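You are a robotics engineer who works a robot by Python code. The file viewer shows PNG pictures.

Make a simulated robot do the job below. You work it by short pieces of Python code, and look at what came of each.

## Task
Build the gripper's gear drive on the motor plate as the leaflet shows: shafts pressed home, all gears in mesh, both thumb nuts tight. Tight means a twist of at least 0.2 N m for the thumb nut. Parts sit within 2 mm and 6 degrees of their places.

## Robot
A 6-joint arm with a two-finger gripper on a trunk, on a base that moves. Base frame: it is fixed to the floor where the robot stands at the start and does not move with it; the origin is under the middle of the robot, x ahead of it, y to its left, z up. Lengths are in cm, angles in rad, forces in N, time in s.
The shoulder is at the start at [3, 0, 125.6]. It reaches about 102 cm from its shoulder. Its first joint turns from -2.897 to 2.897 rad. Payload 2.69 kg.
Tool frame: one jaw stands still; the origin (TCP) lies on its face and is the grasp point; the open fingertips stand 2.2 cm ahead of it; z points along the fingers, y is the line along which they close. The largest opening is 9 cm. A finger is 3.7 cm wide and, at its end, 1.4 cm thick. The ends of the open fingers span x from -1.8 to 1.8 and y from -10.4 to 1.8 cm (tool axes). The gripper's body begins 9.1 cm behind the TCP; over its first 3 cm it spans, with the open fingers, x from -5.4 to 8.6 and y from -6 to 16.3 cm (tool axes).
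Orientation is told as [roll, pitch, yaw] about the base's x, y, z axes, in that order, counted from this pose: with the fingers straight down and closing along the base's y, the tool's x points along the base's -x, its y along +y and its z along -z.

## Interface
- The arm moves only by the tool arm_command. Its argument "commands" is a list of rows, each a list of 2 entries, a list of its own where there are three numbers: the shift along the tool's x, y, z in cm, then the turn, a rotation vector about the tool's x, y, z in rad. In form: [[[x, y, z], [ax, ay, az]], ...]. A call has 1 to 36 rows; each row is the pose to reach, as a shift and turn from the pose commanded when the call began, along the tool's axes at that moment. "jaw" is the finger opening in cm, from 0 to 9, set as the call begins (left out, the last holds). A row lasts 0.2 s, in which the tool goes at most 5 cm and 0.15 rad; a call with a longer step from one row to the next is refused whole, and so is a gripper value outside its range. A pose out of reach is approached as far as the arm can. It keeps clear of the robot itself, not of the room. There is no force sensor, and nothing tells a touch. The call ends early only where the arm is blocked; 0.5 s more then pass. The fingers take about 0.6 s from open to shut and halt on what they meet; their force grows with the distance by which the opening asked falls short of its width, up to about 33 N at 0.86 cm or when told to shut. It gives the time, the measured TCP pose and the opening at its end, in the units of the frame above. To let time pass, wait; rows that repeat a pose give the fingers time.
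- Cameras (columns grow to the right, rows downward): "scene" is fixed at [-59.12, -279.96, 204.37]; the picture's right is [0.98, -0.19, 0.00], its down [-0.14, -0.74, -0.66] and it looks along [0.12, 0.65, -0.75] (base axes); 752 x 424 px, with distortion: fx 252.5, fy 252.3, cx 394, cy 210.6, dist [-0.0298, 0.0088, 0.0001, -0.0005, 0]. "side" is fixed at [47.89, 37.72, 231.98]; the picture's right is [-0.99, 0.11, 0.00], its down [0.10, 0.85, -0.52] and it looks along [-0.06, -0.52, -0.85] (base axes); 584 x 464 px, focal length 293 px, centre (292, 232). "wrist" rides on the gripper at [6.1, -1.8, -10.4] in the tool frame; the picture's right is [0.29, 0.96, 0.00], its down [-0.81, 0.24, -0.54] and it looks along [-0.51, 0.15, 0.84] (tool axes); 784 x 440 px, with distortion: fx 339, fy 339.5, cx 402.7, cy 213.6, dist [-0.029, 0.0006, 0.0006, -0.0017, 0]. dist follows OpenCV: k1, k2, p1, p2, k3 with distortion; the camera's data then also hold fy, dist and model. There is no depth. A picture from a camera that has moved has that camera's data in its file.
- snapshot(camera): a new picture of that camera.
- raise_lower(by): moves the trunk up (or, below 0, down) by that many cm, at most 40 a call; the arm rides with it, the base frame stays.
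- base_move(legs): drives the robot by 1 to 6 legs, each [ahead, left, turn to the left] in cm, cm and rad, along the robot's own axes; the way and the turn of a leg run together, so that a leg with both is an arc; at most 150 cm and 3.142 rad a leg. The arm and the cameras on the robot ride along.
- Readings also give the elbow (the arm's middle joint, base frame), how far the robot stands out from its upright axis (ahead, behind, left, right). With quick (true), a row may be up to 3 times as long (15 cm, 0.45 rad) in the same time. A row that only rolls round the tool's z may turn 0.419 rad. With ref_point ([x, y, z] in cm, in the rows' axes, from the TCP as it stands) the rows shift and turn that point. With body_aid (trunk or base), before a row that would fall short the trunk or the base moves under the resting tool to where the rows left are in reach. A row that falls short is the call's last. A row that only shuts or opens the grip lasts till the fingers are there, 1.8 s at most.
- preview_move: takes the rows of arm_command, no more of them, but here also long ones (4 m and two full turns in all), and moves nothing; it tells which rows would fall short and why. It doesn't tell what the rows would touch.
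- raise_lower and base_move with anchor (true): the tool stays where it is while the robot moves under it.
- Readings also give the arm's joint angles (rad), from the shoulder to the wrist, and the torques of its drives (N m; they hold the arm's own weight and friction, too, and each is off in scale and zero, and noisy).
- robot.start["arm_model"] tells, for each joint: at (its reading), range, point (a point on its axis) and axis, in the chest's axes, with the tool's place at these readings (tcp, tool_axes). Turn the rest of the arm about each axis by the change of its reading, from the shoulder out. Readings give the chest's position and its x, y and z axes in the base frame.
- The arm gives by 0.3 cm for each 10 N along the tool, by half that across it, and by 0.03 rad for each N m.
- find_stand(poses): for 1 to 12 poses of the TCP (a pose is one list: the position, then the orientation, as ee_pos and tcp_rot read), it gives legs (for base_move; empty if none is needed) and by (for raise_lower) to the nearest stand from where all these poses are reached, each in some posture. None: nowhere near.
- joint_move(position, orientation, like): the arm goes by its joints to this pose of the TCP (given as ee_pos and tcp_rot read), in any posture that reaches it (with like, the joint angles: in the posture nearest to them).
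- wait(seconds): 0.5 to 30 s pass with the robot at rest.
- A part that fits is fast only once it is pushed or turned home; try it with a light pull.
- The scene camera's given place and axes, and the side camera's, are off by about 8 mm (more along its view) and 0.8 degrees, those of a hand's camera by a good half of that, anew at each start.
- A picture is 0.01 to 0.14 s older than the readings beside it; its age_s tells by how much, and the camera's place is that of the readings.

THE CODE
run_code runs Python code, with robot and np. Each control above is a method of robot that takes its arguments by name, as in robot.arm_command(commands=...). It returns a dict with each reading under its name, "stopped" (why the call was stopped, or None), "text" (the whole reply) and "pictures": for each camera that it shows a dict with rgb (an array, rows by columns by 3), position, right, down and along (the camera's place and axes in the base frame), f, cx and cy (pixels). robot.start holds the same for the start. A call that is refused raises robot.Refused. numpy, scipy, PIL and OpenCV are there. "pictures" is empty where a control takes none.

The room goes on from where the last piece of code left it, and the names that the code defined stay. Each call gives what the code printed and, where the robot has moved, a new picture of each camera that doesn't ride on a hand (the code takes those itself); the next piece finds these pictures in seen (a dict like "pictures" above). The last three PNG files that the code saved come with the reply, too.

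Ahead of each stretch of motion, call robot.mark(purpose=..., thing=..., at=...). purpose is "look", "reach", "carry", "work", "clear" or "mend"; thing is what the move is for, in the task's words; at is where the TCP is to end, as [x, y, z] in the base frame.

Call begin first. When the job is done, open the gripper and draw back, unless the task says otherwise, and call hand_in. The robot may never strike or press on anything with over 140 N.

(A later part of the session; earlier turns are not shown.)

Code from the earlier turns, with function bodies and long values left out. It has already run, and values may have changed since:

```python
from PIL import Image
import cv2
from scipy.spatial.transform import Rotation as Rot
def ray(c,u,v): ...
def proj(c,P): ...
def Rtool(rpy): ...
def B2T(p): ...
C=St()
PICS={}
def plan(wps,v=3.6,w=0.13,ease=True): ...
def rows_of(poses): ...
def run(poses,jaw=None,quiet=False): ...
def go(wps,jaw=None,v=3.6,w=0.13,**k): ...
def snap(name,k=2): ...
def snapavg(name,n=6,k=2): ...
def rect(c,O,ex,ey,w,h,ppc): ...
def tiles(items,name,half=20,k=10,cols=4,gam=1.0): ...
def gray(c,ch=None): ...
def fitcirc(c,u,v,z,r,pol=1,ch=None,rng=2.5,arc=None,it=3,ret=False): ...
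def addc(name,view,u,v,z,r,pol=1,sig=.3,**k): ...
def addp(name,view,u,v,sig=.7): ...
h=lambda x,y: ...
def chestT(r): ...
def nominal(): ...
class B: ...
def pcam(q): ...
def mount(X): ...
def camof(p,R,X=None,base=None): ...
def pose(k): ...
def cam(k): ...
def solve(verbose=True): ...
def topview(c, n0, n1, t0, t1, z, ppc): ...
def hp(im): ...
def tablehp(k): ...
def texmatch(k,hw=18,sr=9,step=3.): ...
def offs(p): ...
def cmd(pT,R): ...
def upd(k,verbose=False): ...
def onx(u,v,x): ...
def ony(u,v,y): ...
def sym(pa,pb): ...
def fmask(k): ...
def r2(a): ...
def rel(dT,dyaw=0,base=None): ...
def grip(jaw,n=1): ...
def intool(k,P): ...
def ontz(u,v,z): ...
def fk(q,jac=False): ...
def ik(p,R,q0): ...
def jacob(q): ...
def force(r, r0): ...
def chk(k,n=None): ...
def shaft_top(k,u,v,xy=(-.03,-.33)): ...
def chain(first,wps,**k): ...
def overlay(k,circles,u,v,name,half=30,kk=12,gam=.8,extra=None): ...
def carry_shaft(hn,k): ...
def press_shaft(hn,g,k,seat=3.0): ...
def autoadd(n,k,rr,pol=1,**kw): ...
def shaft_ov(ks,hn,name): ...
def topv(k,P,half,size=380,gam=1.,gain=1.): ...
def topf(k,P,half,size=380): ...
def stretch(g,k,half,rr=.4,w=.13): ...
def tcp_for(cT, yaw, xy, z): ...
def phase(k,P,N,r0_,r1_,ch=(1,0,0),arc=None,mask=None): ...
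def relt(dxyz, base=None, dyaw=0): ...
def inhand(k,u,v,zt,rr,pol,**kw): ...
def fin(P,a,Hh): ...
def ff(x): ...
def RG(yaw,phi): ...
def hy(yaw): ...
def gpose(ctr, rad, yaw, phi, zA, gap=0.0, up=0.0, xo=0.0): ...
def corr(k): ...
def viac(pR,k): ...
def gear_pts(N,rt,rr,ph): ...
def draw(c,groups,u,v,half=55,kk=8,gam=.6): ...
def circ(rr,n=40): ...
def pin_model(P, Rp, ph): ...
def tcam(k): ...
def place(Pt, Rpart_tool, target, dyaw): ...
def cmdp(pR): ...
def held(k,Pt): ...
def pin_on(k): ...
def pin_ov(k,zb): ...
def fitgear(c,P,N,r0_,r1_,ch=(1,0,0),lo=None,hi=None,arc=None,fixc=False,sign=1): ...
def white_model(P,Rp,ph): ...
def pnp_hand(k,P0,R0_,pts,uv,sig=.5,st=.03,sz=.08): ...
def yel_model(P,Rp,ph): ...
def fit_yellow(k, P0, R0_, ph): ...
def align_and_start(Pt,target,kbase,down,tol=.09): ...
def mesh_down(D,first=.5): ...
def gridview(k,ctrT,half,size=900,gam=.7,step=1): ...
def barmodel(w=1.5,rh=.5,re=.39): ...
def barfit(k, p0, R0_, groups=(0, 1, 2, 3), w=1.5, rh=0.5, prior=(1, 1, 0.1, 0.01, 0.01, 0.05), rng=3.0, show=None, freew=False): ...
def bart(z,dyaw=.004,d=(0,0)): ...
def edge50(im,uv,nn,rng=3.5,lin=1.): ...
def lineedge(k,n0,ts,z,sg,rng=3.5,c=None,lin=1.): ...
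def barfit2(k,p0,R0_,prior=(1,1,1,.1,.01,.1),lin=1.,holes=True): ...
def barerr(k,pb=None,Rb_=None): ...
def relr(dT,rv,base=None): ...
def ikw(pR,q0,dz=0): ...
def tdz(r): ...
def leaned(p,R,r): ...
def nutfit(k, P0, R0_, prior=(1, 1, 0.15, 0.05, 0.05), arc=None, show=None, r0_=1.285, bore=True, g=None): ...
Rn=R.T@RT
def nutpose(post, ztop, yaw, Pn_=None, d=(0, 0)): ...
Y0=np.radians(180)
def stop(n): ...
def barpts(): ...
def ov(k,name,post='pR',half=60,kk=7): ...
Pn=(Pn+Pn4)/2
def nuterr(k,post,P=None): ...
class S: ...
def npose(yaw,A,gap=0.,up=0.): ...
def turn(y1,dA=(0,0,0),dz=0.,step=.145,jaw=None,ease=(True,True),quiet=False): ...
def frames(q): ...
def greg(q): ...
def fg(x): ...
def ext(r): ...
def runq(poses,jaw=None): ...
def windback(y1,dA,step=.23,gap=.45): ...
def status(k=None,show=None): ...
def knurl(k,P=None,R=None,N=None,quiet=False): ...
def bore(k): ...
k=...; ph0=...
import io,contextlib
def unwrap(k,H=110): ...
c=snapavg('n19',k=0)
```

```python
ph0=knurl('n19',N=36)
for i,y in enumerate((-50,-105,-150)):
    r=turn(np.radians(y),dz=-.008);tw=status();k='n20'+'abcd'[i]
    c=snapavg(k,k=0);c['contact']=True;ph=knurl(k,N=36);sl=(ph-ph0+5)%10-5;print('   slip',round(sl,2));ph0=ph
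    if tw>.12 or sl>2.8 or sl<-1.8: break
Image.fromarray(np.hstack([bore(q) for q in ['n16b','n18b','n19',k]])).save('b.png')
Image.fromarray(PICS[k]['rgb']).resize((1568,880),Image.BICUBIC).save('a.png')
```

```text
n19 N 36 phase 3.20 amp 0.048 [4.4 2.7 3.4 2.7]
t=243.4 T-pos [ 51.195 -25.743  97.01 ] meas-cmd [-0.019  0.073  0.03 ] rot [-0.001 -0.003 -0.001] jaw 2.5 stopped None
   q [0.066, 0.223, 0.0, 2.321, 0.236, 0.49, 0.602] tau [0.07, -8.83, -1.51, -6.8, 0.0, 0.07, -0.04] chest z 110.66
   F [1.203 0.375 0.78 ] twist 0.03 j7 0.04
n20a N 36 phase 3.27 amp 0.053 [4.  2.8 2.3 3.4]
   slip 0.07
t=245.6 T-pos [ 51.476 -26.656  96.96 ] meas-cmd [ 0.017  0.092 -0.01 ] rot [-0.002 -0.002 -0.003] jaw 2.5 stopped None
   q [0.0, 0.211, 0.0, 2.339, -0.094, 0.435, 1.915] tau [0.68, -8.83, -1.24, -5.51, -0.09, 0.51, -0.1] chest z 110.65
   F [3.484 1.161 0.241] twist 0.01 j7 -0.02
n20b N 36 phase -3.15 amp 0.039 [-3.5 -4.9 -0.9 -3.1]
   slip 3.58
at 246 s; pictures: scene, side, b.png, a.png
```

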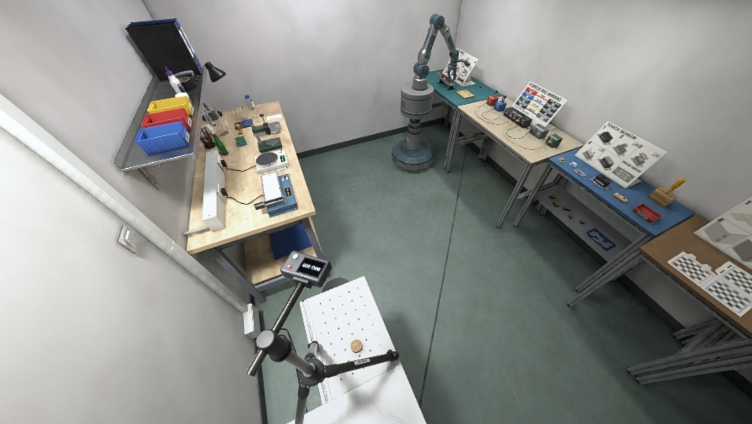

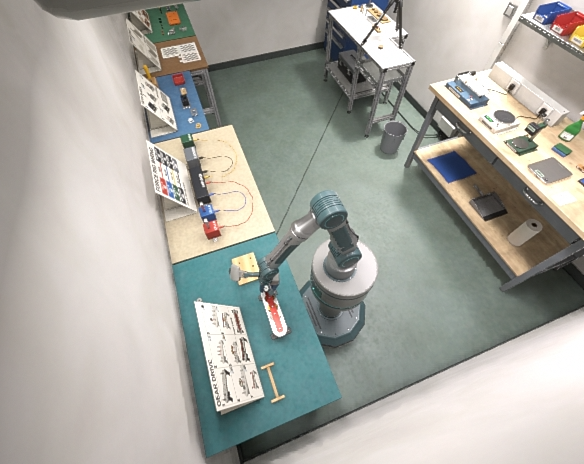

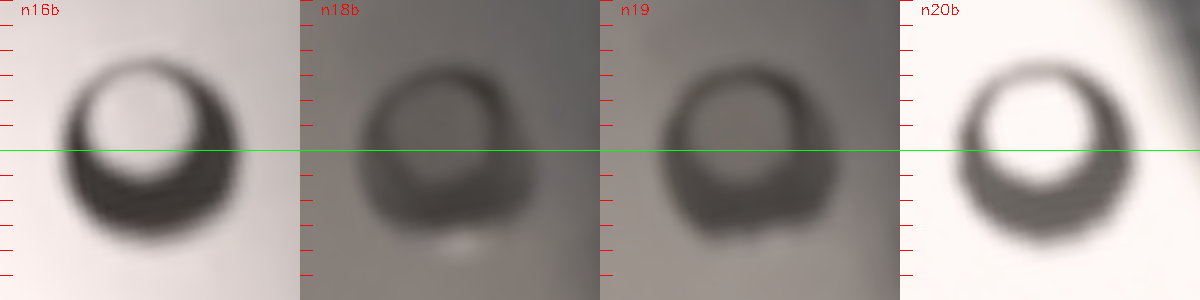

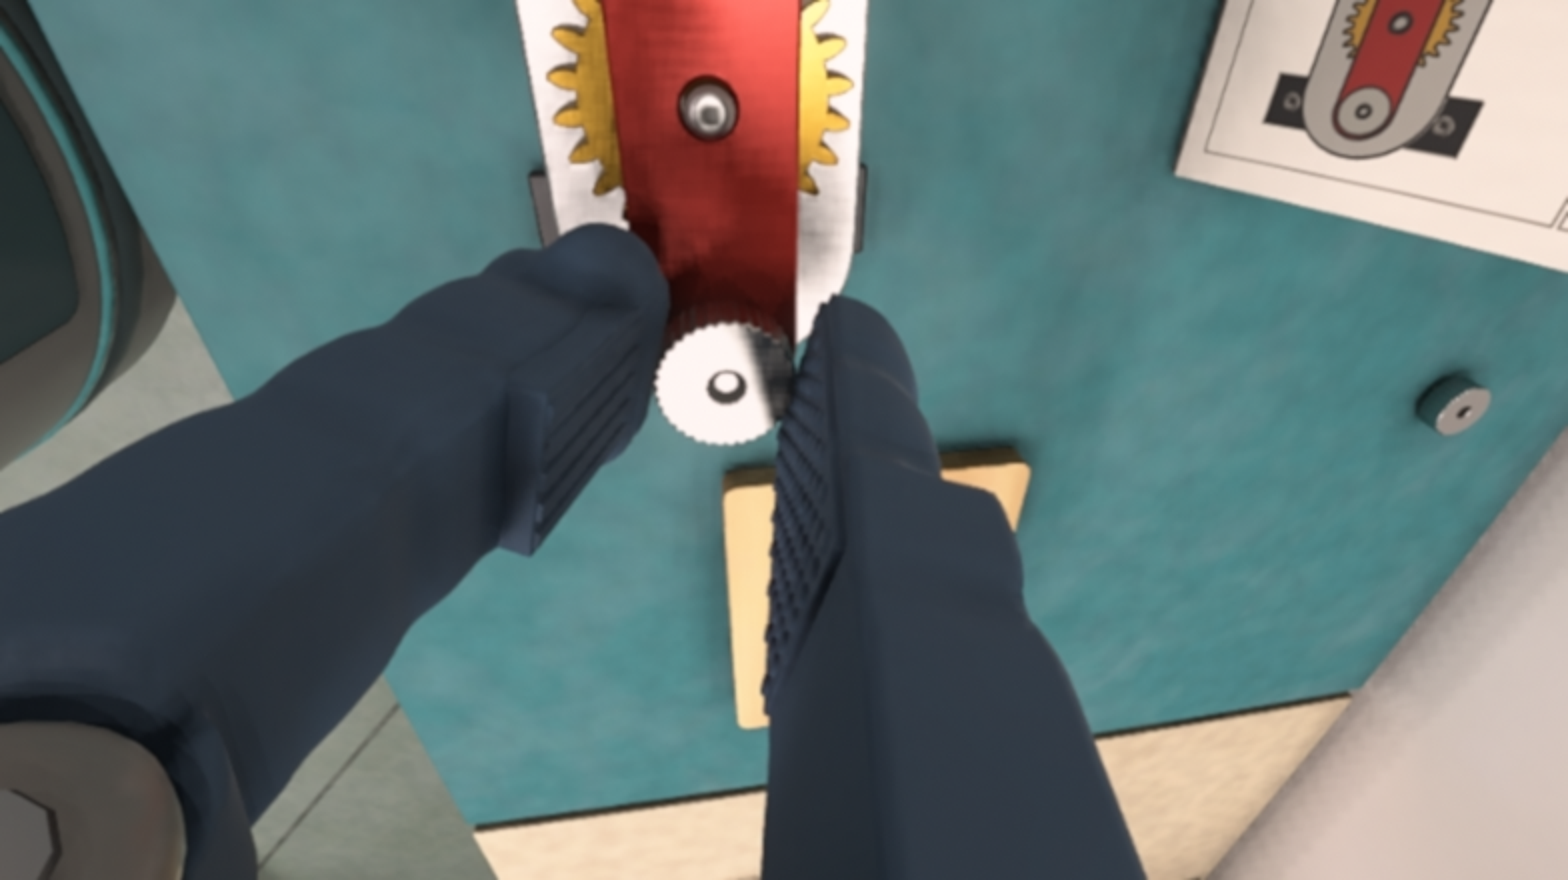

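```python
KS=['n7c','n8','n9','n10','n11','n12','n13','n14a','n15a','n15b','n15c','n16a','n16b','n17','n18a','n18b','n19','n20a','n20b']
ROT=dict(zip(KS,[0,160,332,332,664,979,979,1044,1099,1154,1209,1264,1309,1309,1384,1459,1484,1539,1594]))
def quiet(f,*a,**k):
    with contextlib.redirect_stdout(io.StringIO()): return f(*a,**k)
def preupd(k):
    o=offs(PICS[k]['cp']);c=PICS[k]
    B.V[k]=np.r_[c['cp']+o[:3]-c['ee'],Rot.from_matrix(Rot.from_rotvec(o[3:]).as_matrix()@c['cR']@c['Rm'].T).as_rotvec()]*.6;quiet(texmatch,k)
for k in KS:
    if k not in B.V: preupd(k)
solve(False)
def nutz(k,post):
    P,R=quiet(nutfit,k,Pn,Rn,prior=(1,1,.005,.02,.02));u,v=proj(tcam(k),P)[0];c=cam(k);d=ray(c,u,v);o=np.array(c['position']);a=B.P[post]
    s=((a-o)[:2]@d[:2])/(d[:2]@d[:2]);Q=o+s*d;return Q[2],np.cross(d[:2]/np.linalg.norm(d[:2]),(Q-a)[:2])
for k in KS: z,l=nutz(k,'pR');print(k,ROT[k],'nut top %.3f side %.3f'%(z,l),'tcp z %.3f'%pose(k)[0][2])
```

```text
mount [-0.134  0.274  0.483] +- [0.009 0.01  0.038] rot [ 4.43  -2.393 -5.424] +- [0.212 0.205 0.348] off [-0.157 -0.258  0.048] table 85.119 prior rms [0.83  0.617 0.805 0.532 0.948 0.621]
px rms hand 0.2288264653691813 tex 0.12251089002481308 240 bad [(('s2', 'p17'), array([1.2, 0.5]))]
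n7c 0 nut top 96.415 side 0.005 tcp z 97.333
n8 160 nut top 96.399 side 0.013 tcp z 97.256
n9 332 nut top 96.280 side 0.017 tcp z 97.192
n10 332 nut top 96.319 side 0.018 tcp z 97.210
n11 664 nut top 96.207 side 0.009 tcp z 97.091
n12 979 nut top 96.096 side 0.025 tcp z 97.004
n13 979 nut top 96.106 side 0.026 tcp z 96.939
n14a 1044 nut top 96.063 side 0.004 tcp z 96.996
n15a 1099 nut top 96.052 side 0.004 tcp z 96.990
n15b 1154 nut top 96.049 side -0.003 tcp z 96.954
n15c 1209 nut top 96.084 side 0.019 tcp z 96.962
n16a 1264 nut top 96.033 side 0.033 tcp z 96.950
n16b 1309 nut top 96.001 side 0.021 tcp z 96.920
n17 1309 nut top 96.041 side 0.012 tcp z 96.965
n18a 1384 nut top 95.970 side 0.018 tcp z 96.916
n18b 1459 nut top 95.916 side 0.040 tcp z 96.983
n19 1484 nut top 95.926 side 0.023 tcp z 96.989
n20a 1539 nut top 96.024 side 0.016 tcp z 97.020
n20b 1594 nut top 95.994 side 0.033 tcp z 96.973
at 246 s; pictures: none, as the robot has not moved
```

```python
r=run([npose(S.yaw,S.A)],jaw=1.85);status()
c=snapavg('n21',k=0);c['contact']=True;ph0=knurl('n21',N=36)
r=turn(np.radians(-120));tw=status()
c=snapavg('n22',k=0);c['contact']=True;ph=knurl('n22',N=36);print('slip',(ph-ph0+5)%10-5)
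tiles([(q,364,186) for q in ['n20b','n21','n22']],'a.png',half=46,k=7,cols=3,gam=.7)
```

```text
t=246.6 T-pos [ 51.466 -26.654  96.96 ] meas-cmd [ 0.008  0.095 -0.01 ] rot [-0.001 -0.002  0.002] jaw 2.5 stopped None
   q [0.0, 0.213, 0.0, 2.339, -0.091, 0.435, 1.908] tau [0.9, -8.45, -1.73, -6.28, -0.12, 0.31, -0.04] chest z 110.66
   F [2.348 1.811 0.822] twist 0.08 j7 0.04
n21 N 36 phase -3.13 amp 0.039 [-3.4 -5.  -0.7 -3.2]
t=247.6 T-pos [ 51.28  -26.948  97.06 ] meas-cmd [-0.083  0.056  0.091] rot [ 0.003 -0.002  0.005] jaw 2.5 stopped None
   q [-0.016, 0.215, 0.0, 2.332, -0.175, 0.457, 2.253] tau [0.89, -8.62, -1.51, -6.56, -0.04, 0.33, 0.0] chest z 110.66
   F [2.104 1.469 0.379] twist 0.12 j7 0.08
n22 N 36 phase -2.81 amp 0.041 [-1.9 -2.7 -4.1 -3.4]
slip 0.3181615
at 248 s; pictures: scene, side, a.png
```

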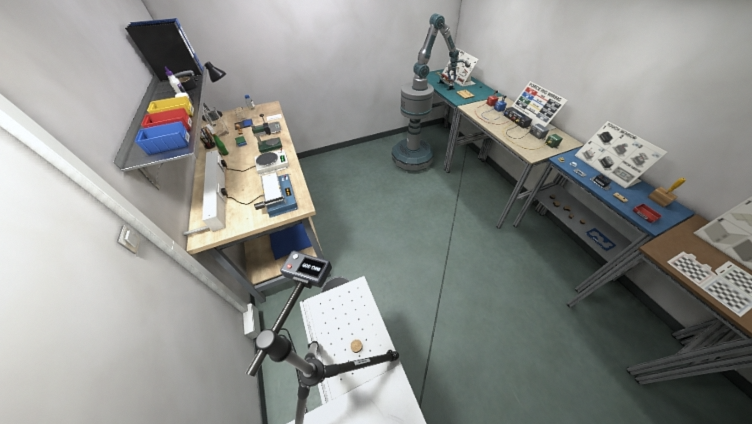

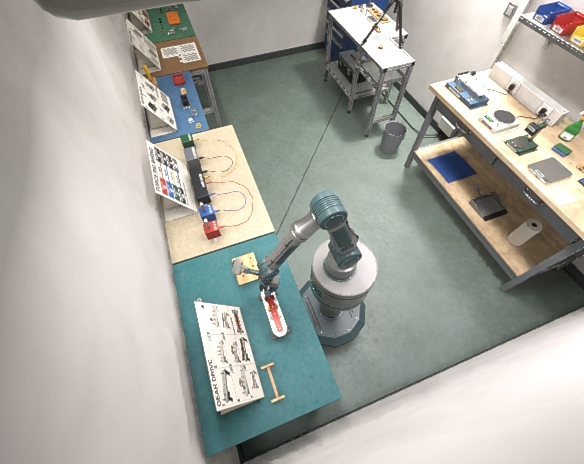

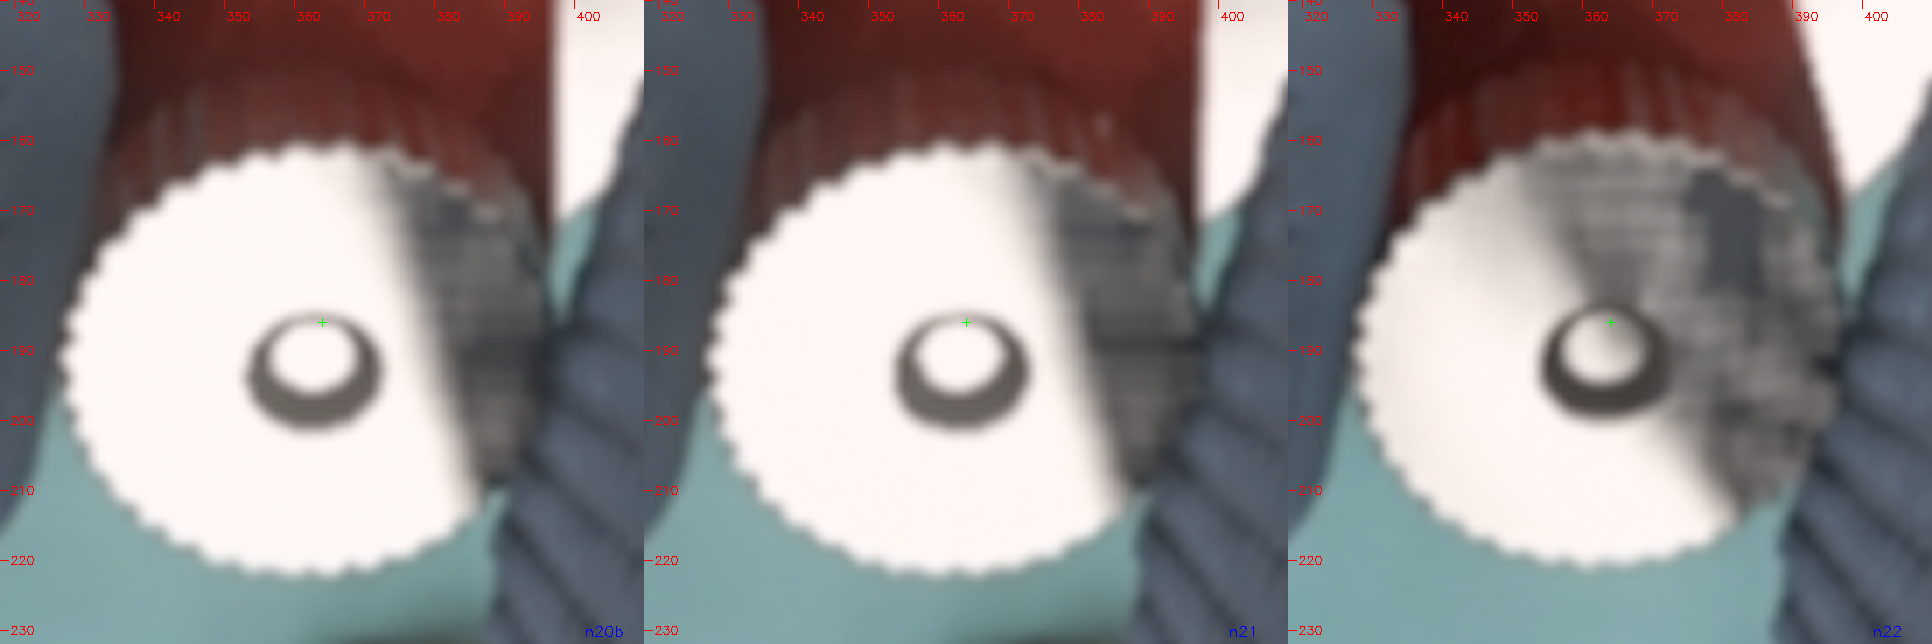

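```python
ph0=ph
for i,y in enumerate((-135,-152)):
    r=turn(np.radians(y));tw=status();k='n23'+'ab'[i]
    c=snapavg(k,k=0);c['contact']=True;ph=knurl(k,N=36);print('   slip',(ph-ph0+5)%10-5);ph0=ph
    if tw>.3: break
tiles([(q,364,186) for q in ['n22','n23a',k]],'a.png',half=46,k=7,cols=3,gam=.7)
```

```text
t=248.6 T-pos [ 51.125 -27.075  96.99 ] meas-cmd [-0.08   0.151  0.022] rot [ 0.001 -0.005  0.   ] jaw 2.43 stopped None
   q [-0.03, 0.223, 0.0, 2.32, -0.234, 0.494, 2.581] tau [0.55, -8.12, -1.39, -6.09, 0.02, 0.19, -0.03] chest z 110.66
   F [1.253 0.574 2.781] twist 0.08 j7 0.05
n23a N 36 phase 1.66 amp 0.059 [2.3 1.4 0.9 1.7]
   slip 4.478508
t=249.6 T-pos [ 50.79  -27.394  97.01 ] meas-cmd [-0.175  0.025  0.042] rot [-0.002 -0.003  0.005] jaw 2.43 stopped None
   q [-0.042, 0.234, 0.0, 2.302, -0.274, 0.546, 2.916] tau [0.47, -8.14, -1.93, -5.89, 0.07, 0.7, 0.02] chest z 110.66
   F [2.768 0.597 1.506] twist 0.15 j7 0.10
n23b N 36 phase -2.84 amp 0.059 [-2.2 -2.8 -3.5 -3. ]
   slip -4.5053906
at 250 s; pictures: scene, side, a.png
```

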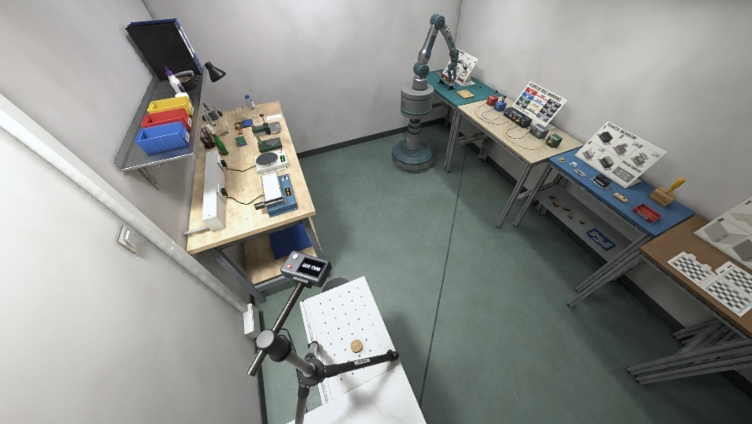

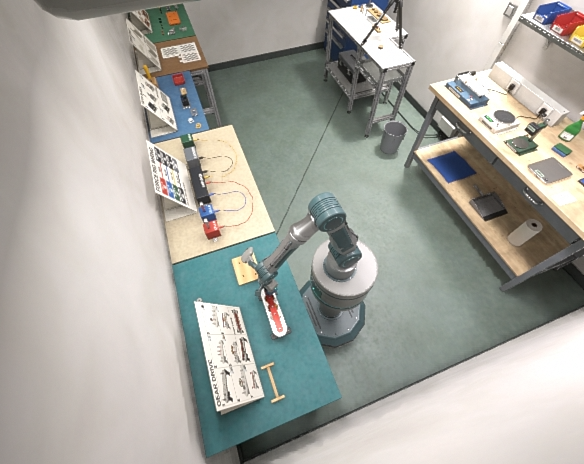

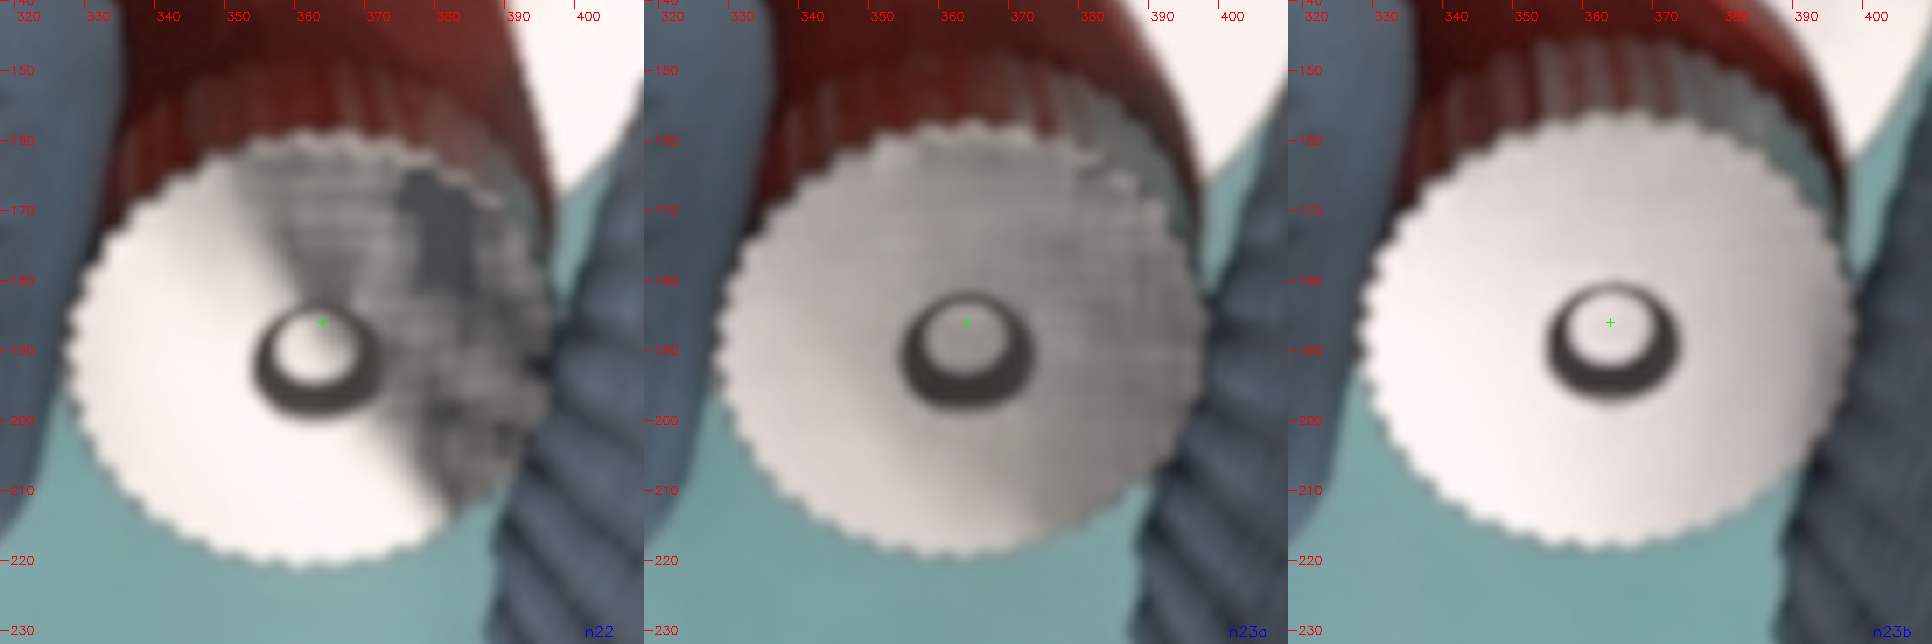

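```python
for i in range(5):
    r=robot.wait(seconds=.5);F,tz,dt=ext(r);print(r['time_s'],'F',F,'twist %.2f j7 %.2f'%(tz,dt[5]),r['joint angles'][6],r['gripper_width'])
c=snapavg('n24',k=0);c['contact']=True;ph=knurl('n24',N=36)
for k in ['n20a','n20b','n21','n22','n23a','n23b','n24']:
    P,R=quiet(nutfit,k,Pn,Rn,prior=(1,1,.005,.02,.02));print(k,P)
```

```text
250.1 F [2.198 0.642 1.679] twist 0.08 j7 0.06 2.918 2.43
250.6 F [2.262 0.772 1.556] twist 0.12 j7 0.11 2.918 2.43
251.1 F [2.366 0.514 1.909] twist 0.08 j7 0.06 2.918 2.43
251.7 F [2.274 0.879 2.062] twist 0.04 j7 0.02 2.918 2.43
252.2 F [2.29  0.861 2.408] twist 0.07 j7 0.05 2.918 2.43
n24 N 36 phase -2.81 amp 0.059 [-2.1 -2.9 -3.4 -2.9]
n20a [-0.054 -1.175  0.898]
n20b [-0.145 -1.169  0.883]
n21 [-0.144 -1.155  0.886]
n22 [-0.077 -1.159  0.886]
n23a [-0.035 -1.159  0.893]
n23b [-0.047 -1.173  1.011]
n24 [-0.046 -1.17   1.01 ]
at 252 s; pictures: scene, side
```

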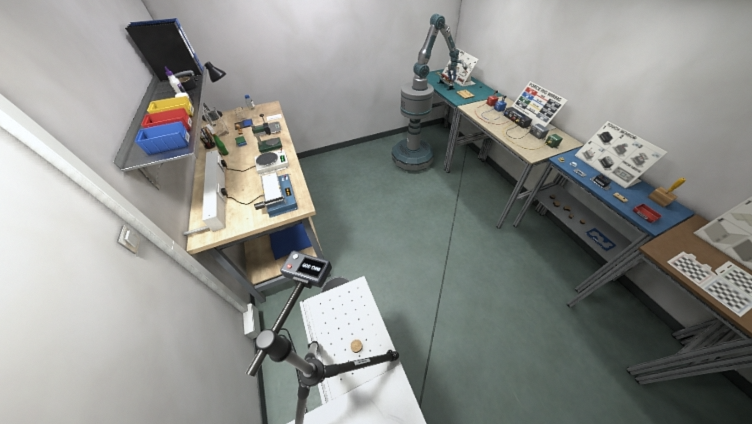

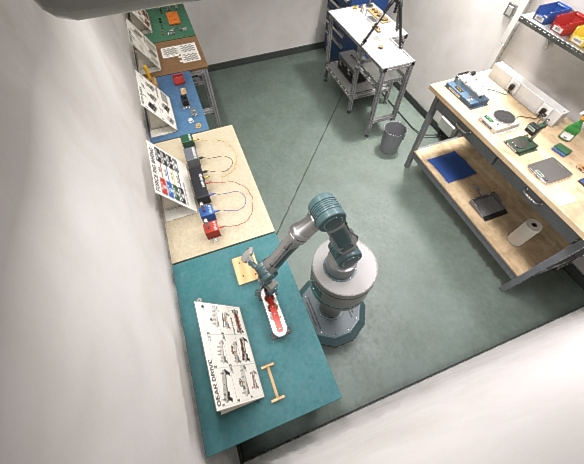

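```python
r=windback(np.radians(-60),(0,0,-.04))
r=run([npose(S.yaw,S.A),npose(S.yaw,S.A)],jaw=0);status()
def look(k):
    c=snapavg(k,k=0);c['contact']=True;P,R=quiet(nutfit,k,Pn,Rn,prior=(1,1,.002,.02,.02));ph=knurl(k,N=36,quiet=True)
    Rm=Rtool(C.last['tcp_rot']);x=B2T(Rm[:,0]);yw=np.degrees(np.arctan2(-x[1],-x[0]))
    print('   ',k,'hand yaw %.1f phase %.2f  nut angle mod10 %.2f'%(yw,ph,(ph+yw)%10),'P',P);return (ph+yw)%10
look('n25')
for i in range(3):
    r=turn(S.yaw-np.radians(7),step=.035,quiet=True);tw=status();look('n26'+'abc'[i])
    if tw>.35: break
```

```text
t=255.5 meas-cmd [-0.166  0.098  0.058] jaw 3.56 stopped None q7 0.82
t=256.4 T-pos [ 51.167 -25.86   96.95 ] meas-cmd [-0.157  0.101  0.018] rot [-0.002 -0.004  0.   ] jaw 2.46 stopped None
   q [0.056, 0.216, 0.0, 2.334, 0.199, 0.461, 0.813] tau [-0.44, -8.46, -1.52, -6.2, -0.01, 0.48, 0.0] chest z 110.66
   F [ 2.931 -0.274  0.328] twist 0.03 j7 0.08
    n25 hand yaw -60.0 phase -4.27  nut angle mod10 5.69 P [-0.089 -1.141  0.887]
   F [ 3.311  0.904 -0.345] twist 0.18 j7 0.17
    n26a hand yaw -66.6 phase -2.64  nut angle mod10 0.73 P [-0.111 -1.147  0.887]
   F [2.561 0.89  0.415] twist 0.11 j7 0.10
    n26b hand yaw -73.5 phase 1.42  nut angle mod10 7.97 P [-0.176 -1.158  0.885]
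   F [ 2.506  0.369 -0.031] twist 0.23 j7 0.22
    n26c hand yaw -80.6 phase -3.25  nut angle mod10 6.20 P [-0.109 -1.169  0.883]
at 260 s; pictures: scene, side
```

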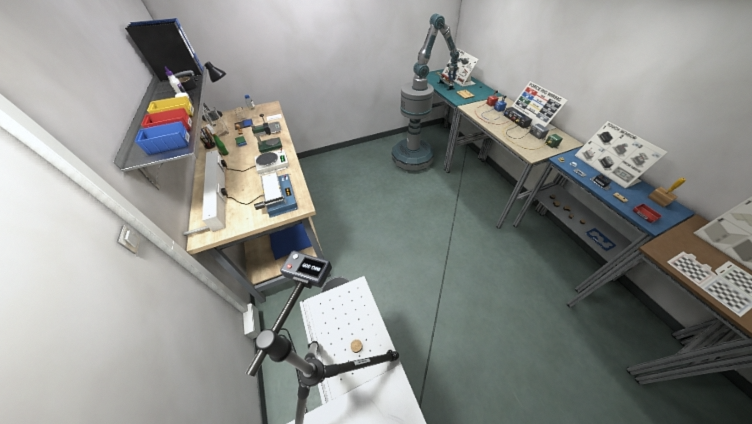

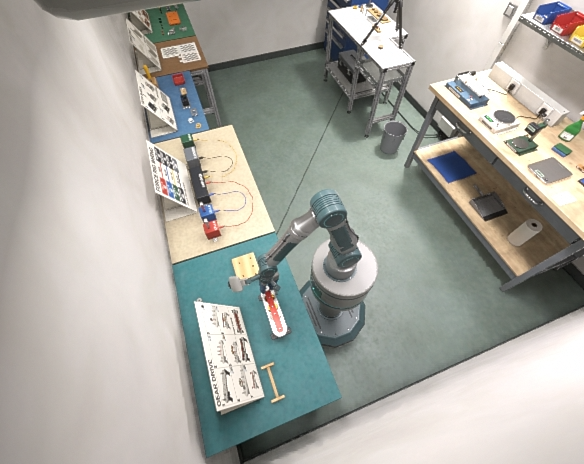

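```python
for i in range(3):
    r=turn(S.yaw-np.radians(7),step=.035,quiet=True);tw=status();look('n27'+'abc'[i])
    if tw>.35: break
for i in range(3):
    r=robot.wait(seconds=.5);F,tz,dt=ext(r);print(r['time_s'],'F',F,'twist %.2f j7 %.2f'%(tz,dt[5]),r['joint angles'][6],r['gripper_width'])
look('n28')
Image.fromarray(PICS['n28']['rgb']).resize((1568,880),Image.BICUBIC).save('a.png')
```

```text
F [1.517 1.05  2.339] twist 0.07 j7 0.06
    n27a hand yaw -87.7 phase 3.32  nut angle mod10 5.65 P [-0.152 -1.161  0.884]
   F [ 1.399 -0.001  3.697] twist 0.12 j7 0.13
    n27b hand yaw -94.5 phase 0.13  nut angle mod10 5.65 P [-0.054 -1.153  0.885]
   F [0.59  0.893 0.858] twist 0.12 j7 0.12
    n27c hand yaw -101.8 phase -2.82  nut angle mod10 5.36 P [-0.013 -1.134  0.888]
264.3 F [0.566 1.218 1.115] twist 0.11 j7 0.09 1.836 2.4
264.8 F [1.348 1.04  0.701] twist 0.12 j7 0.11 1.836 2.4
265.3 F [1.205 0.674 1.193] twist 0.03 j7 0.00 1.836 2.4
    n28 hand yaw -101.8 phase -2.82  nut angle mod10 5.37 P [-0.01  -1.131  0.888]
at 265 s; pictures: scene, side, a.png
```

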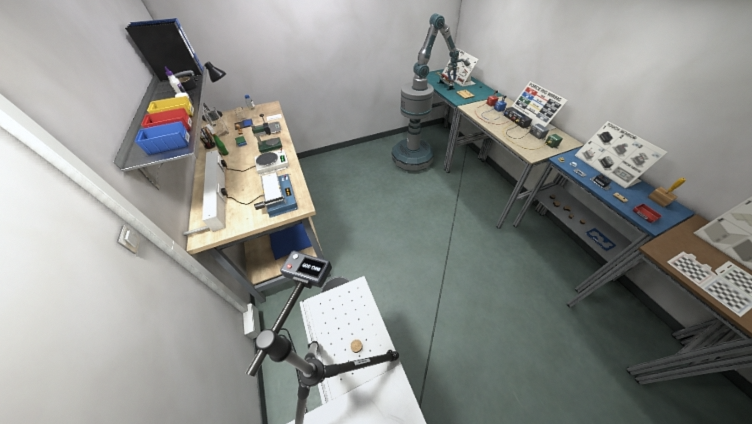

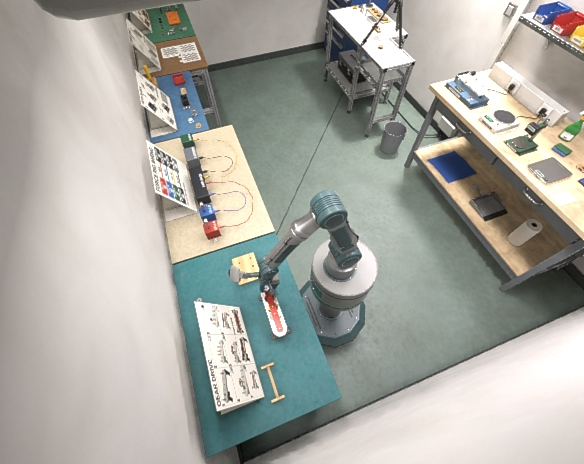

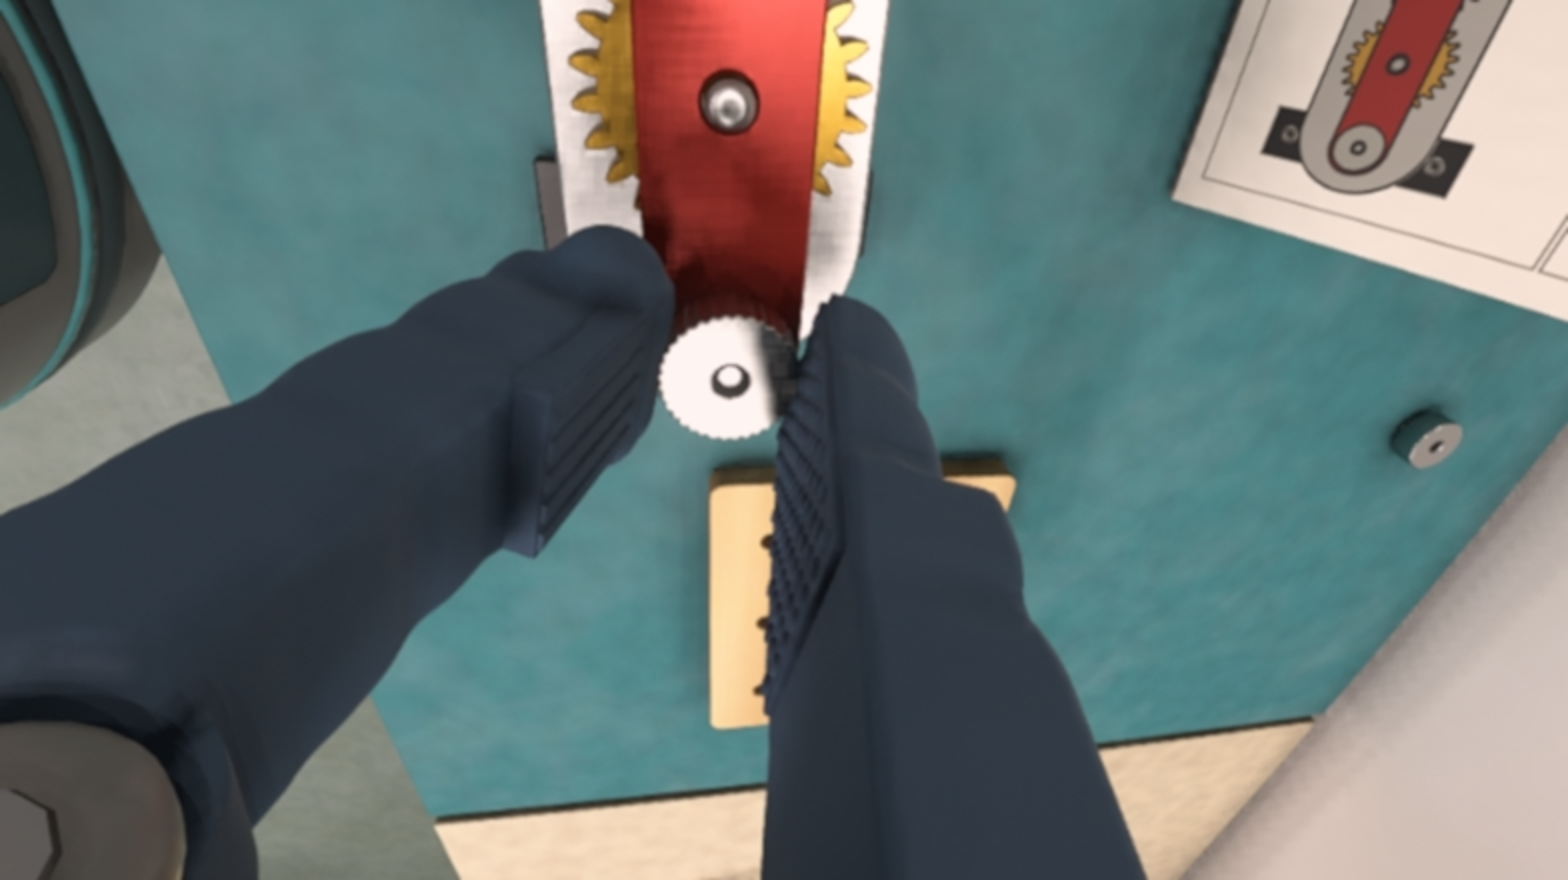

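```python
b0=(C.p,C.R);P0=quiet(nutfit,'n28',Pn,Rn,prior=(1,1,.002,.02,.02))[0]
for i,d in enumerate((.22,.44)):
    r=run([relt([-(d-.11),0,0],base=b0),relt([-d,0,0],base=b0)],quiet=True);F,tz,dt=ext(r);print(d,'F',F,'|F| %.1f twist %.2f'%(np.linalg.norm(F),tz),dt,'meas-cmd',B2T(np.array(r['ee_pos'])-C.p))
    look('n29'+'ab'[i])
    if np.linalg.norm(F)>22: break
```

```text
0.22 F [1.968 3.225 1.839] |F| 4.2 twist 0.06 [ 2.086  1.073  1.445 -0.193  0.582 -0.02 ] meas-cmd [-0.062  0.374  0.11 ]
    n29a hand yaw -101.9 phase -2.89  nut angle mod10 5.18 P [-0.01  -1.13   0.888]
0.44 F [ 2.015 10.062  1.188] |F| 10.3 twist 0.08 [ 5.096  1.084  0.98  -0.914  0.686 -0.1  ] meas-cmd [-0.018  0.58   0.12 ]
    n29b hand yaw -102.2 phase -2.76  nut angle mod10 5.08 P [-0.006 -1.131  0.888]
at 266 s; pictures: scene, side
```

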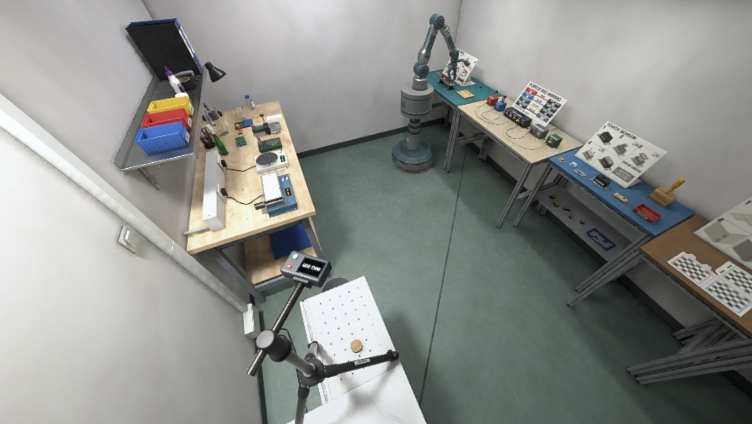

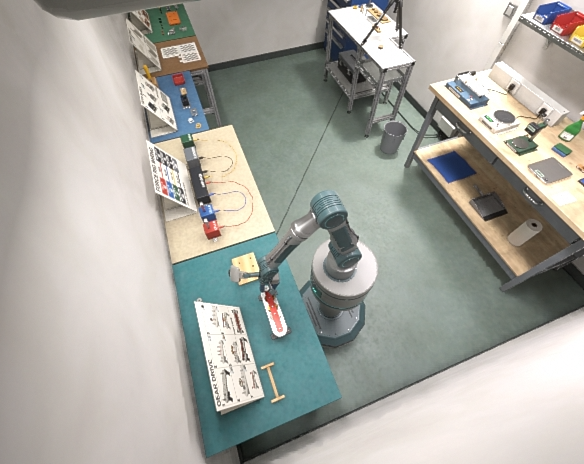

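```python
r=run([relt([-.58,0,0],base=b0),relt([-.72,0,0],base=b0),relt([-.84,0,0],base=b0)],quiet=True);F,tz,dt=ext(r);print('F',F,'|F| %.1f twist %.2f'%(np.linalg.norm(F),tz),dt,'meas-cmd',B2T(np.array(r['ee_pos'])-C.p))
look('n30')
```

```text
F [ 6.105 19.479  0.184] |F| 20.4 twist 0.11 [10.366  1.175  2.796 -1.748  1.617 -0.269] meas-cmd [-0.045  0.772  0.04 ]
    n30 hand yaw -102.5 phase -2.19  nut angle mod10 5.30 P [ 0.051 -1.143  0.886]
at 267 s; pictures: scene, side
```

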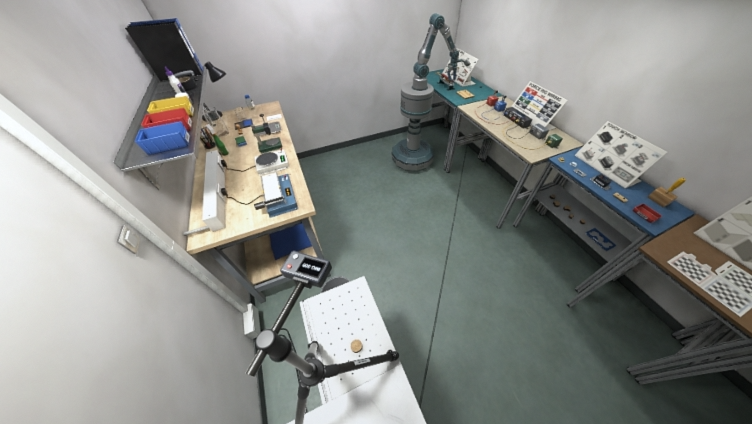

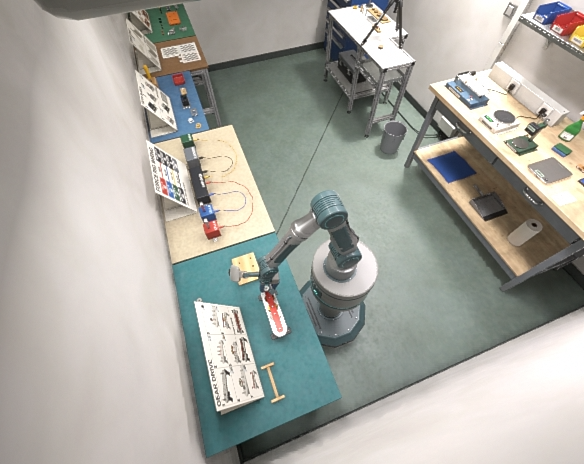

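```python
def tighten(dy,press=.45,xo=.15,step=.07,lead=2,jaw=None):
    y0=S.yaw;n=int(np.ceil(dy/step));ps=[]
    def pp(y,f=1.):
        p,R=npose(y,S.A,gap=-press*f);return p-R[:,0]*xo*f,R
    if lead:
        p1,R1=pp(y0);ps=[(C.p+(p1-C.p)*(i+1)/lead,R1) for i in range(lead)]
    ps+=[pp(y0-dy*(i+1)/n) for i in range(n)]
    r=run(ps,jaw=jaw,quiet=True);S.yaw=y0-dy;return r
r=tighten(np.radians(8),xo=.2,lead=3);status();look('n31')
r=tighten(np.radians(8),xo=.2,lead=0);status();look('n32')
r=tighten(np.radians(8),xo=.2,lead=0);status();look('n33')
```

```text
F [13.347  0.805 -2.786] twist 0.25 j7 0.16
    n31 hand yaw -109.6 phase 4.26  nut angle mod10 4.65 P [ 0.034 -1.132  0.888]
   F [13.425 -0.983 -1.196] twist 0.20 j7 0.16
    n32 hand yaw -117.3 phase 0.70  nut angle mod10 3.36 P [ 0.06  -1.124  0.889]
   F [13.814 -2.225 -0.081] twist 0.23 j7 0.19
    n33 hand yaw -125.5 phase -2.41  nut angle mod10 2.11 P [ 0.03  -1.145  0.886]
at 270 s; pictures: scene, side
```

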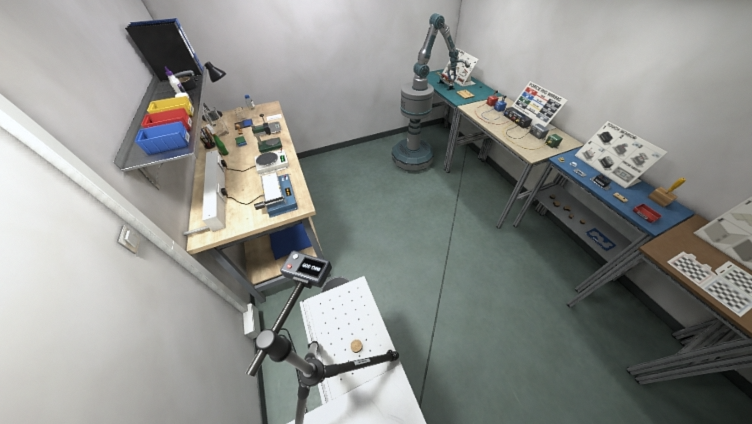

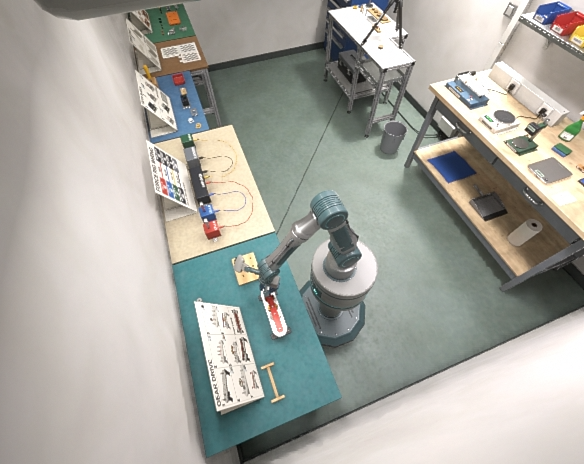

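```python
r=tighten(np.radians(23),xo=.2,lead=0);status();look('n34')
upd('n34');print(nutz('n34','pR'))
Image.fromarray(np.hstack([bore(q) for q in ['n16b','n20b','n24','n34']])).save('b.png')
Image.fromarray(PICS['n34']['rgb']).resize((1568,880),Image.BICUBIC).save('a.png')
```

```text
F [ 8.949 -5.699  1.533] twist 0.14 j7 0.12
    n34 hand yaw -148.4 phase -1.25  nut angle mod10 0.36 P [ 0.053 -1.143  0.887]
n34 matches 24 [-0.587  0.384]
mount [-0.134  0.276  0.482] +- [0.009 0.01  0.038] rot [ 4.408 -2.39  -5.443] +- [0.21  0.204 0.347] off [-0.158 -0.258  0.048] table 85.119 prior rms [0.827 0.615 0.804 0.53  0.944 0.618]
px rms hand 0.2290305513682038 tex 0.1224906861267101 240 bad [(('s2', 'p17'), array([1.2, 0.5]))]
pose n34 [ 50.891 -27.24   97.112] tilt [-0.186  0.088  2.116]
(np.float64(95.94408255791394), array(0.035))
at 272 s; pictures: scene, side, b.png, a.png
```

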